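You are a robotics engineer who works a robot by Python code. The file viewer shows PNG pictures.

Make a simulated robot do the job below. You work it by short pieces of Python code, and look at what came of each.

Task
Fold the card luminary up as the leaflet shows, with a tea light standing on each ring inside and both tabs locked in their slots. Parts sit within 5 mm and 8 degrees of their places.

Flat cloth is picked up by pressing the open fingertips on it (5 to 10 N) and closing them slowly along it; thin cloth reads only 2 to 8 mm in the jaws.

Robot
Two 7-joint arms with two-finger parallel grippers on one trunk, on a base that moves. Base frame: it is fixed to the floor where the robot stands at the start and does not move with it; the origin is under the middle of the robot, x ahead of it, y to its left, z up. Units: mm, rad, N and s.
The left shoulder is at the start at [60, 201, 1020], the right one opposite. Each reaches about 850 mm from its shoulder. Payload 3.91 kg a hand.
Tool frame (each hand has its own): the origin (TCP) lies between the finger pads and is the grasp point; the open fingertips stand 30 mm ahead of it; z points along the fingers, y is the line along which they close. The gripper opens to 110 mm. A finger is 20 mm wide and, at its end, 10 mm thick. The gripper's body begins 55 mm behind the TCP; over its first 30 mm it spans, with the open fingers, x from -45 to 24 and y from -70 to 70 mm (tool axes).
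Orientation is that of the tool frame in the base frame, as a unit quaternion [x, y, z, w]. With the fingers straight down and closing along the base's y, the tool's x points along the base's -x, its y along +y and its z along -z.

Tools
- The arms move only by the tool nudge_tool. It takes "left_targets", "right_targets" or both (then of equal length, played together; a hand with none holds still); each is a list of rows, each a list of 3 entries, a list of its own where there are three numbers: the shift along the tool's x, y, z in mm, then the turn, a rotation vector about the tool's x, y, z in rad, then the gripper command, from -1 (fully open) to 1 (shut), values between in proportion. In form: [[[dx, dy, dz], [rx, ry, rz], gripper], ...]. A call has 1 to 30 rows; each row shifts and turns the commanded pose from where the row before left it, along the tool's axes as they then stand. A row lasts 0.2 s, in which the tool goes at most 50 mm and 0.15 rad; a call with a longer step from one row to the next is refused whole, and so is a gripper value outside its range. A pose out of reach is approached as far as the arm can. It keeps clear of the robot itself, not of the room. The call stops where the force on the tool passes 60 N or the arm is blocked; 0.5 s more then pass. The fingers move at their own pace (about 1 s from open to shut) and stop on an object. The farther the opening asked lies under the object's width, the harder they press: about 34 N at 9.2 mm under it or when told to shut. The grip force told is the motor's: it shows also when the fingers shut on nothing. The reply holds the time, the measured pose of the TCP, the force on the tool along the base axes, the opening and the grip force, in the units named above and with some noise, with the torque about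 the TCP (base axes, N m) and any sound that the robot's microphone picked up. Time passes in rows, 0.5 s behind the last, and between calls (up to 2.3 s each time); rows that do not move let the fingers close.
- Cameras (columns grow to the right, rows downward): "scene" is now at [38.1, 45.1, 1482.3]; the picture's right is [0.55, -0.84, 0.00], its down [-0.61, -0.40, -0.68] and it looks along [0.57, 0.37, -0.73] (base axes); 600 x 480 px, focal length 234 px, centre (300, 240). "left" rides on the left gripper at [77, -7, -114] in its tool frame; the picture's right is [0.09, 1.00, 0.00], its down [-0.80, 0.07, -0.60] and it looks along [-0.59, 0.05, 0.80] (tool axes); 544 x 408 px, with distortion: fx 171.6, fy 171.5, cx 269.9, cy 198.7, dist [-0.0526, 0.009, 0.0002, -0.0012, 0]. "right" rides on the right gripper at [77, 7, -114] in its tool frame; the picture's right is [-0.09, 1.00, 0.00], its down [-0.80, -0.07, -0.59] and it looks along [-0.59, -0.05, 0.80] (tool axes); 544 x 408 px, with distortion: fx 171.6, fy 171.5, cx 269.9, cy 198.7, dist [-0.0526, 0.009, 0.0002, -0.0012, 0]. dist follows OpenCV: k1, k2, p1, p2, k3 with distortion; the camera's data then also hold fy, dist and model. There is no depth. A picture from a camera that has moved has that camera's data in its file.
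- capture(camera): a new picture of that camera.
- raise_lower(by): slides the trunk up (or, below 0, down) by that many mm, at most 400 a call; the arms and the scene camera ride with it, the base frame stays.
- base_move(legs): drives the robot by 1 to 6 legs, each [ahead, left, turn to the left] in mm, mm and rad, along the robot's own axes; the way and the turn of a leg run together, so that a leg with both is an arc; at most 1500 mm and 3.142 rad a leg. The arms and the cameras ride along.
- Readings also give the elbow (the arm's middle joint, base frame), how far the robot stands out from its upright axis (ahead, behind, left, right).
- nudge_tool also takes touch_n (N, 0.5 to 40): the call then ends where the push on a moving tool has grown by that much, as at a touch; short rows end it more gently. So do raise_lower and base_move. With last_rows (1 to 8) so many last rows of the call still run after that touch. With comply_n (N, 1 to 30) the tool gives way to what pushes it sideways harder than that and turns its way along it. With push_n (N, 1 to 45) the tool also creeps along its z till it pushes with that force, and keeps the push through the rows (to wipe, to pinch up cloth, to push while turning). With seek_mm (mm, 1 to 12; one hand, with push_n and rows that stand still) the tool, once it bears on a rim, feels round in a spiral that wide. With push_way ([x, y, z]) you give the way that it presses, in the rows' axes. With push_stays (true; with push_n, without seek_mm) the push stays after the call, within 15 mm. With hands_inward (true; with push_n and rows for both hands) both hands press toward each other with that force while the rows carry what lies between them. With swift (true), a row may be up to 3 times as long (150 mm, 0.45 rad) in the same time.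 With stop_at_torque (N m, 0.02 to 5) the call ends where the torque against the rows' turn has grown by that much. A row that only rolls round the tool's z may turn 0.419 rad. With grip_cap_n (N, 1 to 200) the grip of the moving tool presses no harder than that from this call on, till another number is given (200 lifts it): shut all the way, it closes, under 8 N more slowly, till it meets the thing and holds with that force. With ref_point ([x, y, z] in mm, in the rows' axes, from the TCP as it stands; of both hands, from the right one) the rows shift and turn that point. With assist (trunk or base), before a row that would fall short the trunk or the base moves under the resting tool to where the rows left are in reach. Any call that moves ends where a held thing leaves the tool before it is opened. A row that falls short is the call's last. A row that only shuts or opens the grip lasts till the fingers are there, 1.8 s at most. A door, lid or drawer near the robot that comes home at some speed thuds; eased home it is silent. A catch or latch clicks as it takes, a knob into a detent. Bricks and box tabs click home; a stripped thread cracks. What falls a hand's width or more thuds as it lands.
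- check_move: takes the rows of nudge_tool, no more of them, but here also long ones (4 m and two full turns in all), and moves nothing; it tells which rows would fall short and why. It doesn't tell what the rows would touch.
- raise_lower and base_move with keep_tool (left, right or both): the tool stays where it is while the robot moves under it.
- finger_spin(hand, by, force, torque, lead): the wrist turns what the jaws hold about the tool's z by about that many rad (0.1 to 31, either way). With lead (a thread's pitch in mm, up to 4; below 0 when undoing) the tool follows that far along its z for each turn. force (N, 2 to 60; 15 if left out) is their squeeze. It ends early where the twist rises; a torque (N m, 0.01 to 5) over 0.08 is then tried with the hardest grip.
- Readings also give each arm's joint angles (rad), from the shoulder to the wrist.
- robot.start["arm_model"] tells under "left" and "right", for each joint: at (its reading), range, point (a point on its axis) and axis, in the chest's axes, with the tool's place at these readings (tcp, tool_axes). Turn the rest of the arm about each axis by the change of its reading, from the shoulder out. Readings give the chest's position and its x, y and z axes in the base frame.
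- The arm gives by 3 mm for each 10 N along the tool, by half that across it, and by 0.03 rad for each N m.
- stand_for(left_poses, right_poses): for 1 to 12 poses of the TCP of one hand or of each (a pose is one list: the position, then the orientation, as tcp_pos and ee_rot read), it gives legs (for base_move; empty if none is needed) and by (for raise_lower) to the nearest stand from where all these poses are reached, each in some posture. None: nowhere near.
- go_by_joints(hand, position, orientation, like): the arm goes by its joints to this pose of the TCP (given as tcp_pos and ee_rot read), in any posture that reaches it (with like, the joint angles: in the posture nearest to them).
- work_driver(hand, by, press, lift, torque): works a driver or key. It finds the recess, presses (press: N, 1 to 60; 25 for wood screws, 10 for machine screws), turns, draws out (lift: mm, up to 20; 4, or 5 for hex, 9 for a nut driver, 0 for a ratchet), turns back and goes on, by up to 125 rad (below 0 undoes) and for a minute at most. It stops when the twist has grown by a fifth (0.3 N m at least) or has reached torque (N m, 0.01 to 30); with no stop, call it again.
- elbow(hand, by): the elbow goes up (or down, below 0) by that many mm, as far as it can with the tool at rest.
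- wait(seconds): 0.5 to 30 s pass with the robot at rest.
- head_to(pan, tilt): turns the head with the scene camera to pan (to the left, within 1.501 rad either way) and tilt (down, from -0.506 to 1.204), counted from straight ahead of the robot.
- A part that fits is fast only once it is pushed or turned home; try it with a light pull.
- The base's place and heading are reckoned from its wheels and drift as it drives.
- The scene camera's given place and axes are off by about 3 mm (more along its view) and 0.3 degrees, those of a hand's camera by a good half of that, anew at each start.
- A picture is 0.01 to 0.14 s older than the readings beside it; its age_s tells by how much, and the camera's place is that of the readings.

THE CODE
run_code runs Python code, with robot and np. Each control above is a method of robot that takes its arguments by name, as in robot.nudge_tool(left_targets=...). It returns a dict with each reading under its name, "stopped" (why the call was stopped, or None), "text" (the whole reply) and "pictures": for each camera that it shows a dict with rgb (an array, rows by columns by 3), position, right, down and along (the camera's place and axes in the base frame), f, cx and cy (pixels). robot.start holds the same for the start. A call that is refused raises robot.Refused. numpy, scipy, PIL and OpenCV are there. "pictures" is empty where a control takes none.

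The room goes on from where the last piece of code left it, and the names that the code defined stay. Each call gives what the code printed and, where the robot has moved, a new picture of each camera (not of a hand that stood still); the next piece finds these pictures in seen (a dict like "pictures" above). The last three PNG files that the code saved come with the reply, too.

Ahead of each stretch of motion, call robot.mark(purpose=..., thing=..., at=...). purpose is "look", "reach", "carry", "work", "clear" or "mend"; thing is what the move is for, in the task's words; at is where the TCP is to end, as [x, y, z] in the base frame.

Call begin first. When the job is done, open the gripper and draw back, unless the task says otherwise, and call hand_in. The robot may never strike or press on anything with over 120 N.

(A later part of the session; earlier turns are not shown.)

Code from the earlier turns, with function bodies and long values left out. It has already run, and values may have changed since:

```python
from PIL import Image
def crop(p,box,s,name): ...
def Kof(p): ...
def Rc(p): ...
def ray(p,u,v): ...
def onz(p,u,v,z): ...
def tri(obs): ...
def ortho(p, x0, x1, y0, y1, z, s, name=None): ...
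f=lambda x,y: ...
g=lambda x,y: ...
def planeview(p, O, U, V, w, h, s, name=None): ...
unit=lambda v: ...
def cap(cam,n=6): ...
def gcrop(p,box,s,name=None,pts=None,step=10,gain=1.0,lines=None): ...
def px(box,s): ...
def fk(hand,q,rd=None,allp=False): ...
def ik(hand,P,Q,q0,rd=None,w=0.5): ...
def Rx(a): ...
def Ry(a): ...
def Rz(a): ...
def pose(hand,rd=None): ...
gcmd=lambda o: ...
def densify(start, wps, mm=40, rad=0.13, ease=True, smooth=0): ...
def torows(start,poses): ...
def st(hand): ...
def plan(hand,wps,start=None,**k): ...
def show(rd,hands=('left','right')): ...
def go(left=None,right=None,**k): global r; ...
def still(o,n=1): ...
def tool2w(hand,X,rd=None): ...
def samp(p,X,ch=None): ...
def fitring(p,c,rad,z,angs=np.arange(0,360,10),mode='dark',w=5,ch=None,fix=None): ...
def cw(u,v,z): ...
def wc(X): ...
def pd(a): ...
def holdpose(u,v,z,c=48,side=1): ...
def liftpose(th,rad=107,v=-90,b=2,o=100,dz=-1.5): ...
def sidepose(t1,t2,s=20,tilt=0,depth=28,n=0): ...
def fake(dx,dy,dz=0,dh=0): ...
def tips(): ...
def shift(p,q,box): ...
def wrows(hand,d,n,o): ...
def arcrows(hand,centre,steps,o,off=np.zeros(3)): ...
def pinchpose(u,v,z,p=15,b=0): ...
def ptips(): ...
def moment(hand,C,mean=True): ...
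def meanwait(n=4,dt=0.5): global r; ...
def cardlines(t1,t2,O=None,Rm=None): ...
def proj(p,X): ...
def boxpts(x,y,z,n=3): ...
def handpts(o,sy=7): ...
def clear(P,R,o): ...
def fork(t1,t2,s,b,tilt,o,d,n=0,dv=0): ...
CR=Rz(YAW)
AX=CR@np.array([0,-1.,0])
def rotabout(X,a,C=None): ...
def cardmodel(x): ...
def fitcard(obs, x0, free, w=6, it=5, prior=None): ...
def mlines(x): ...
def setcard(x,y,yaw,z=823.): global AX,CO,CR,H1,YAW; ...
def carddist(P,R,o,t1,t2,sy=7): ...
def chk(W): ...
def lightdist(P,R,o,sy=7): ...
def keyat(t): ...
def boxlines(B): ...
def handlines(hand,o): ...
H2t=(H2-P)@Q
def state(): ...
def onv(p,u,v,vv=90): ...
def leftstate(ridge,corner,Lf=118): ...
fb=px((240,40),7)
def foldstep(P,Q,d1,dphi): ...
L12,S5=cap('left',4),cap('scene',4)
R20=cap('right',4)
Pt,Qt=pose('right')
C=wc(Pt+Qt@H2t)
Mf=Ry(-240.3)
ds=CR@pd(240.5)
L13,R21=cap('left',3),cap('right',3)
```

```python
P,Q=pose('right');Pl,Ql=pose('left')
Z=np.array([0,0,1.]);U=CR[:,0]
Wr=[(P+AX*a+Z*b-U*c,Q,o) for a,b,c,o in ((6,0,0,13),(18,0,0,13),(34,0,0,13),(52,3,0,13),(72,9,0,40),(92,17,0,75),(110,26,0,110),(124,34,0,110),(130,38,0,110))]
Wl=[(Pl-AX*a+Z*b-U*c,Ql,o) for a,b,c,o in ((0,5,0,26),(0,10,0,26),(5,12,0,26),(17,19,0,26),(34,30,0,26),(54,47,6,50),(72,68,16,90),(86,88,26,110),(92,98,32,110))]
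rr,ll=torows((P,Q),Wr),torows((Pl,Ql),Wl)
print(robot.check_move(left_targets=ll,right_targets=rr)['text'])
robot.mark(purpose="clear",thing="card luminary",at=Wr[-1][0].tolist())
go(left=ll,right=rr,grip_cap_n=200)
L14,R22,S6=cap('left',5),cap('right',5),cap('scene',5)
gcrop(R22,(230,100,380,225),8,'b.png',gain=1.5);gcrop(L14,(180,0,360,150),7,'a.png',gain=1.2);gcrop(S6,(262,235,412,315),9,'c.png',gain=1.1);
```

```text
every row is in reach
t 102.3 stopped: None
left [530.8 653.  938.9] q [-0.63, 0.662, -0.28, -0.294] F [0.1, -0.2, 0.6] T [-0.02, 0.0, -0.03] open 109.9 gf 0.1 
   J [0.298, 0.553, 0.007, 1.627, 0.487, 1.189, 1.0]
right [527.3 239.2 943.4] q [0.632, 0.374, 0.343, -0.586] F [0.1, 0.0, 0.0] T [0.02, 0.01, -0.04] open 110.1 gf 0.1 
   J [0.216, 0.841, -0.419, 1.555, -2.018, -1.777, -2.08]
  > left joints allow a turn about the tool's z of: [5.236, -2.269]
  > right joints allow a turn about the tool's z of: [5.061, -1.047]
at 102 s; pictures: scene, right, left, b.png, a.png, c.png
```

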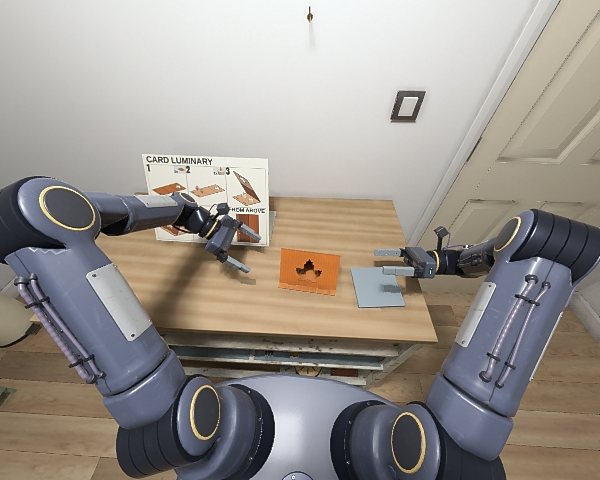

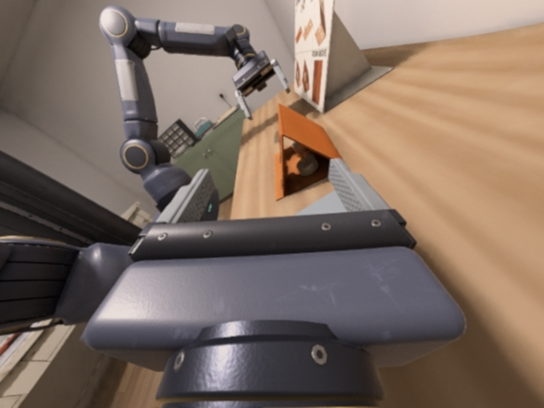

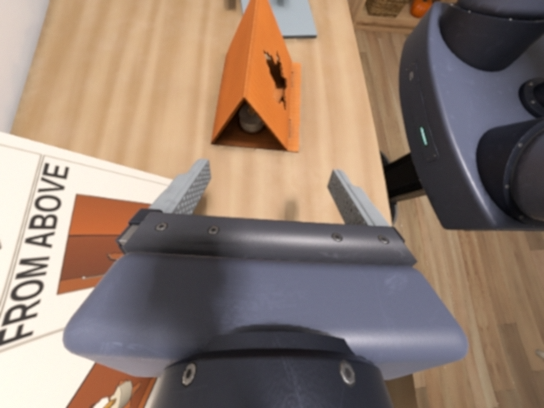

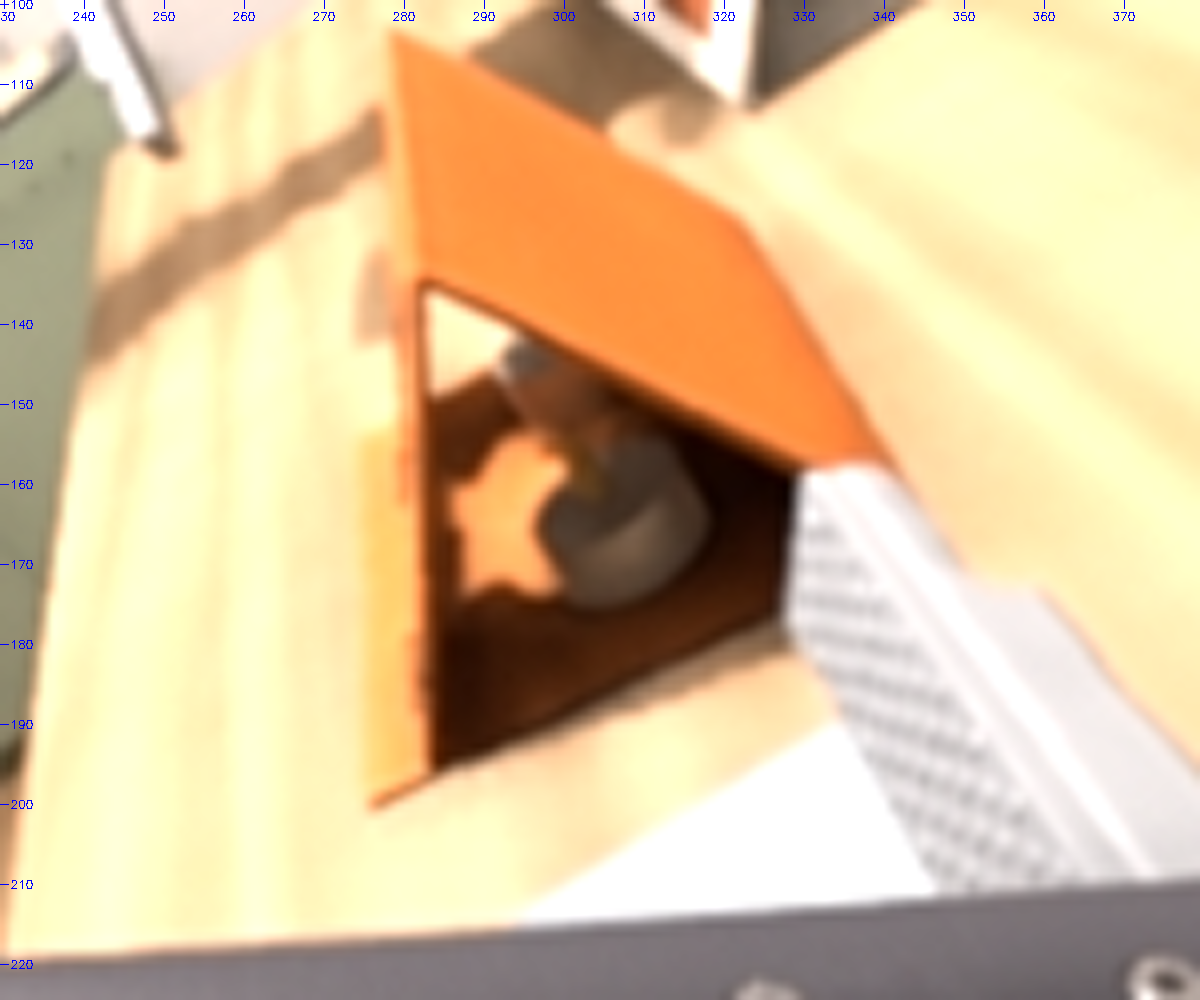

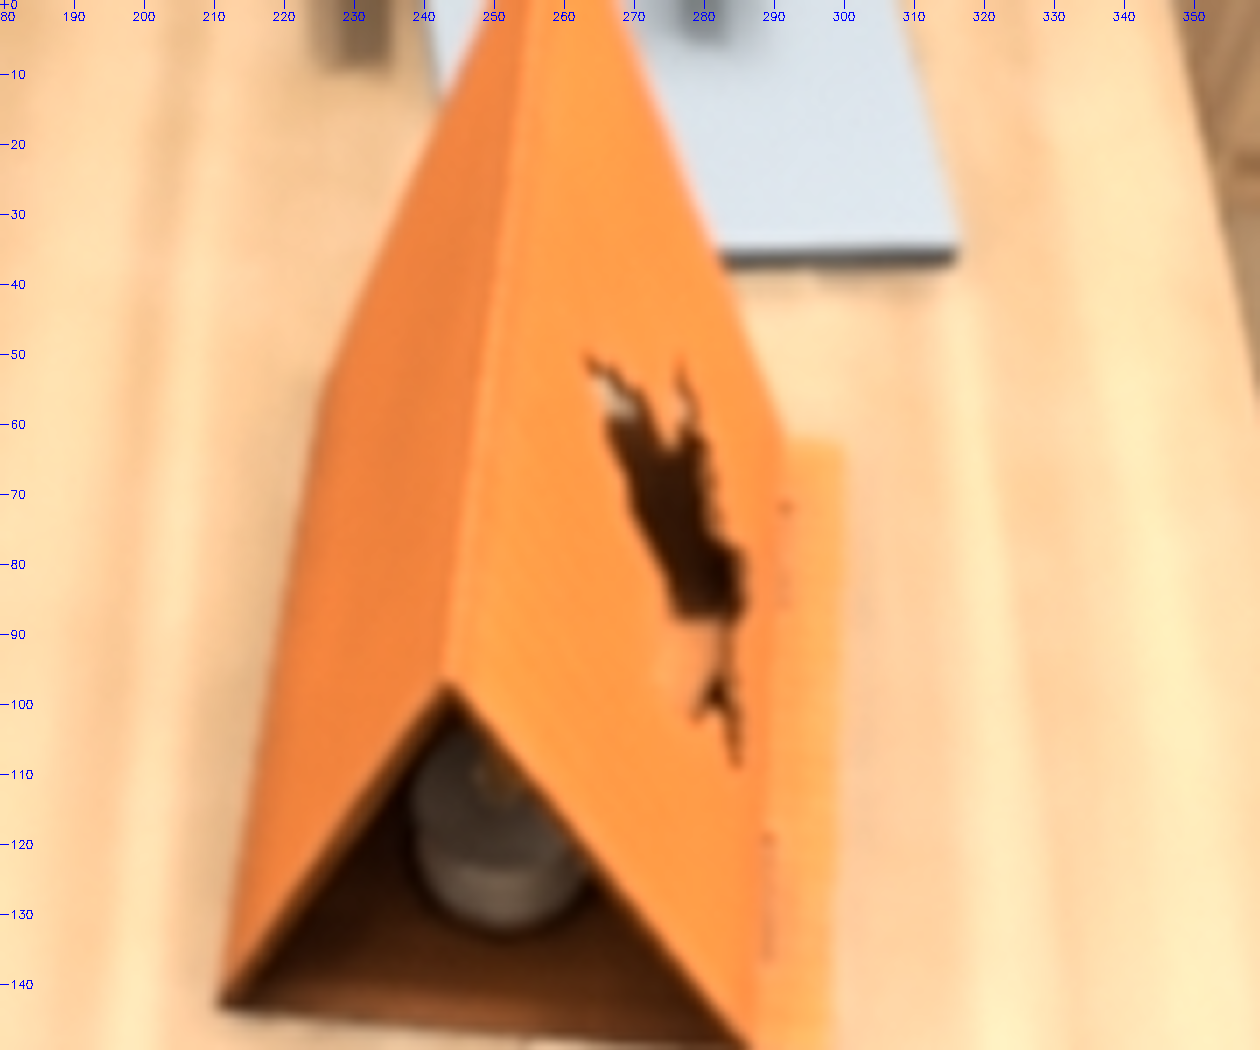

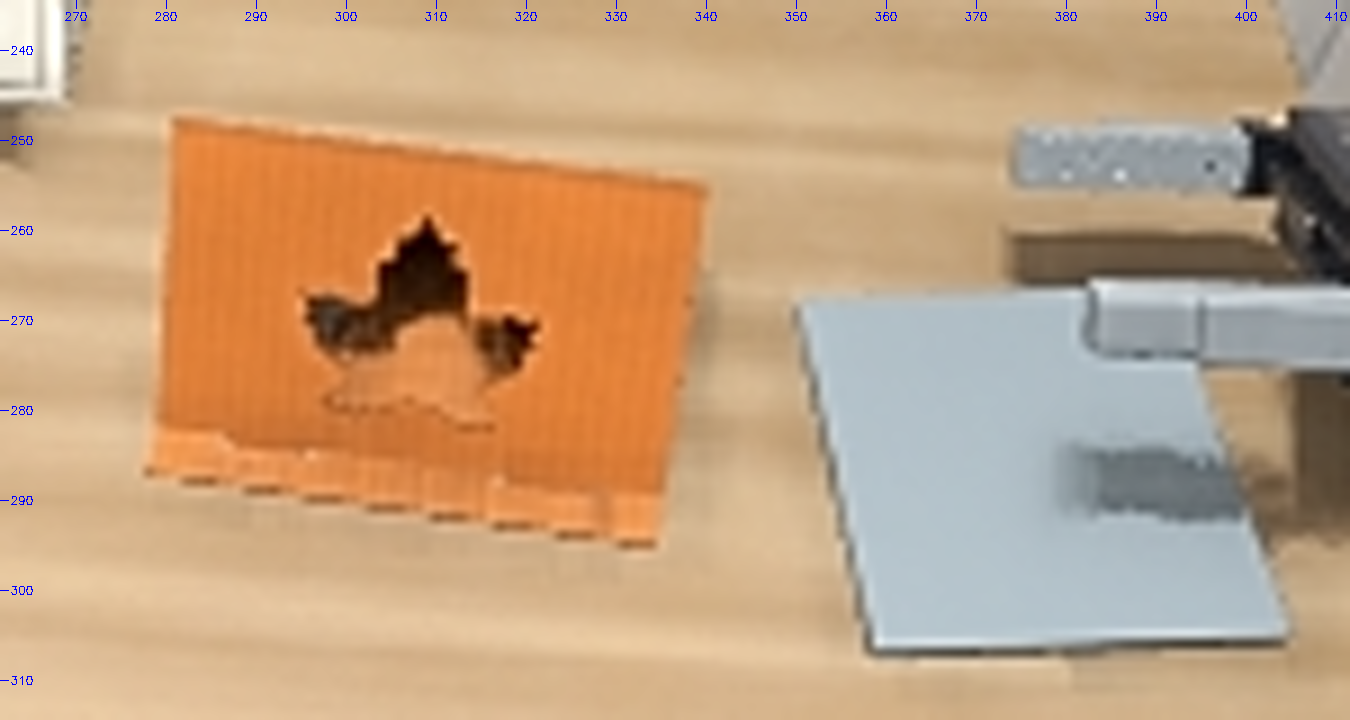

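```python
r=robot.wait(seconds=3); show(r)
L15,R23=cap('left',5),cap('right',5)
print('change',shift(L14,L15,(205,50,305,158)))
X0=[612.5,460.5,823,-3.2,120,120]
xr,e=fitcard([(R23,'backR',.3,.95,'dark'),(R23,'backL',.05,.95,'e'),(R23,'c1',.35,.95,'e'),(R23,'baseR',.02,.7,'e'),(R23,'near',.05,.9,'e')],X0,[0,1,2,3],w=4); print(xr,e)
xl,e=fitcard([(L15,'backL',.05,.95,'e'),(L15,'frontL',.05,.95,'e'),(L15,'baseL',.05,.95,'e'),(L15,'c1',.05,.95,'e'),(L15,'near',.05,.95,'e'),(L15,'backR',.05,.6,'e'),(L15,'frontR',.4,.95,'e')],X0,[0,1,2,3],w=4); print(xl,e)
def lightlines(x,v):
    return [[np.array(x[:3])+Rz(x[3])@np.array([-60+19*np.cos(t),v+19*np.sin(t),z]) for t in np.linspace(0,2*np.pi,31)] for z in (0,17)]
gam=lambda p:dict(p,rgb=255*(np.asarray(p['rgb'])/255)**.55)
a=gcrop(gam(R23),(268,125,345,205),11,lines=mlines(xr)+lightlines(xr,-45));b=gcrop(gam(L15),(205,80,305,160),11,lines=mlines(xl)+lightlines(xl,45))
Image.fromarray(np.hstack([a,b])).save('a.png')
```

```text
t 105.3 stopped: None
left [530.7 652.8 938.6] q [-0.63, 0.662, -0.28, -0.294] F [-1.0, -0.3, -0.5] T [-0.01, -0.02, 0.01] open 109.9 gf 0.0 
   J [0.298, 0.555, 0.007, 1.627, 0.487, 1.189, 1.0]
right [527.1 239.3 943.2] q [0.632, 0.374, 0.343, -0.586] F [-0.6, 0.4, -0.2] T [-0.01, 0.0, -0.04] open 110.1 gf 0.0 
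   J [0.216, 0.843, -0.419, 1.557, -2.018, -1.777, -2.08]
  > left_mean force: [0.02, -0.1, 0.03]
  > right_mean force: [0.03, -0.01, -0.04]
change (array([-0.07,  0.05]), 1.0)
[611.23 455.77 824.14  -4.51 120.   120.  ] 0.27
[612.16 462.47 828.47  -3.22 120.   120.  ] 0.2
at 105 s; pictures: scene, a.png
```

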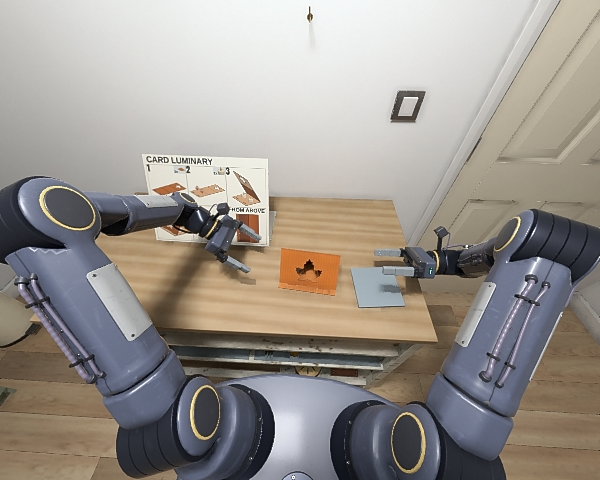

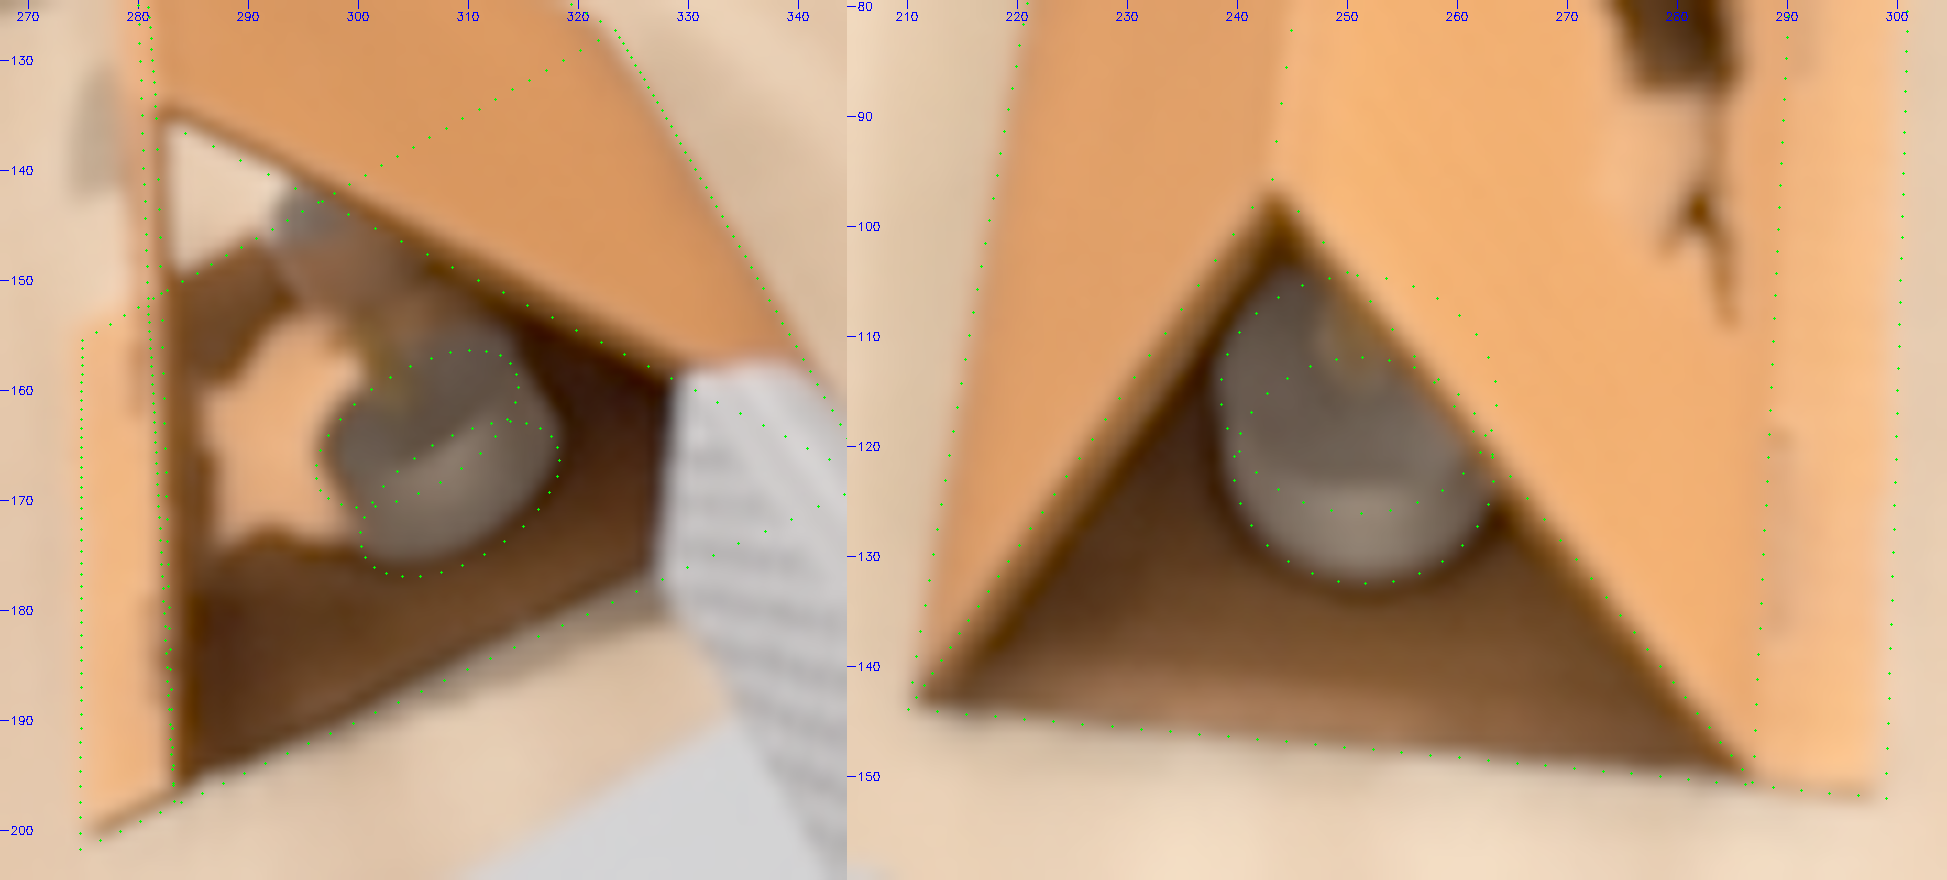

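Request:
hand_in()

```text
Handed in.
```

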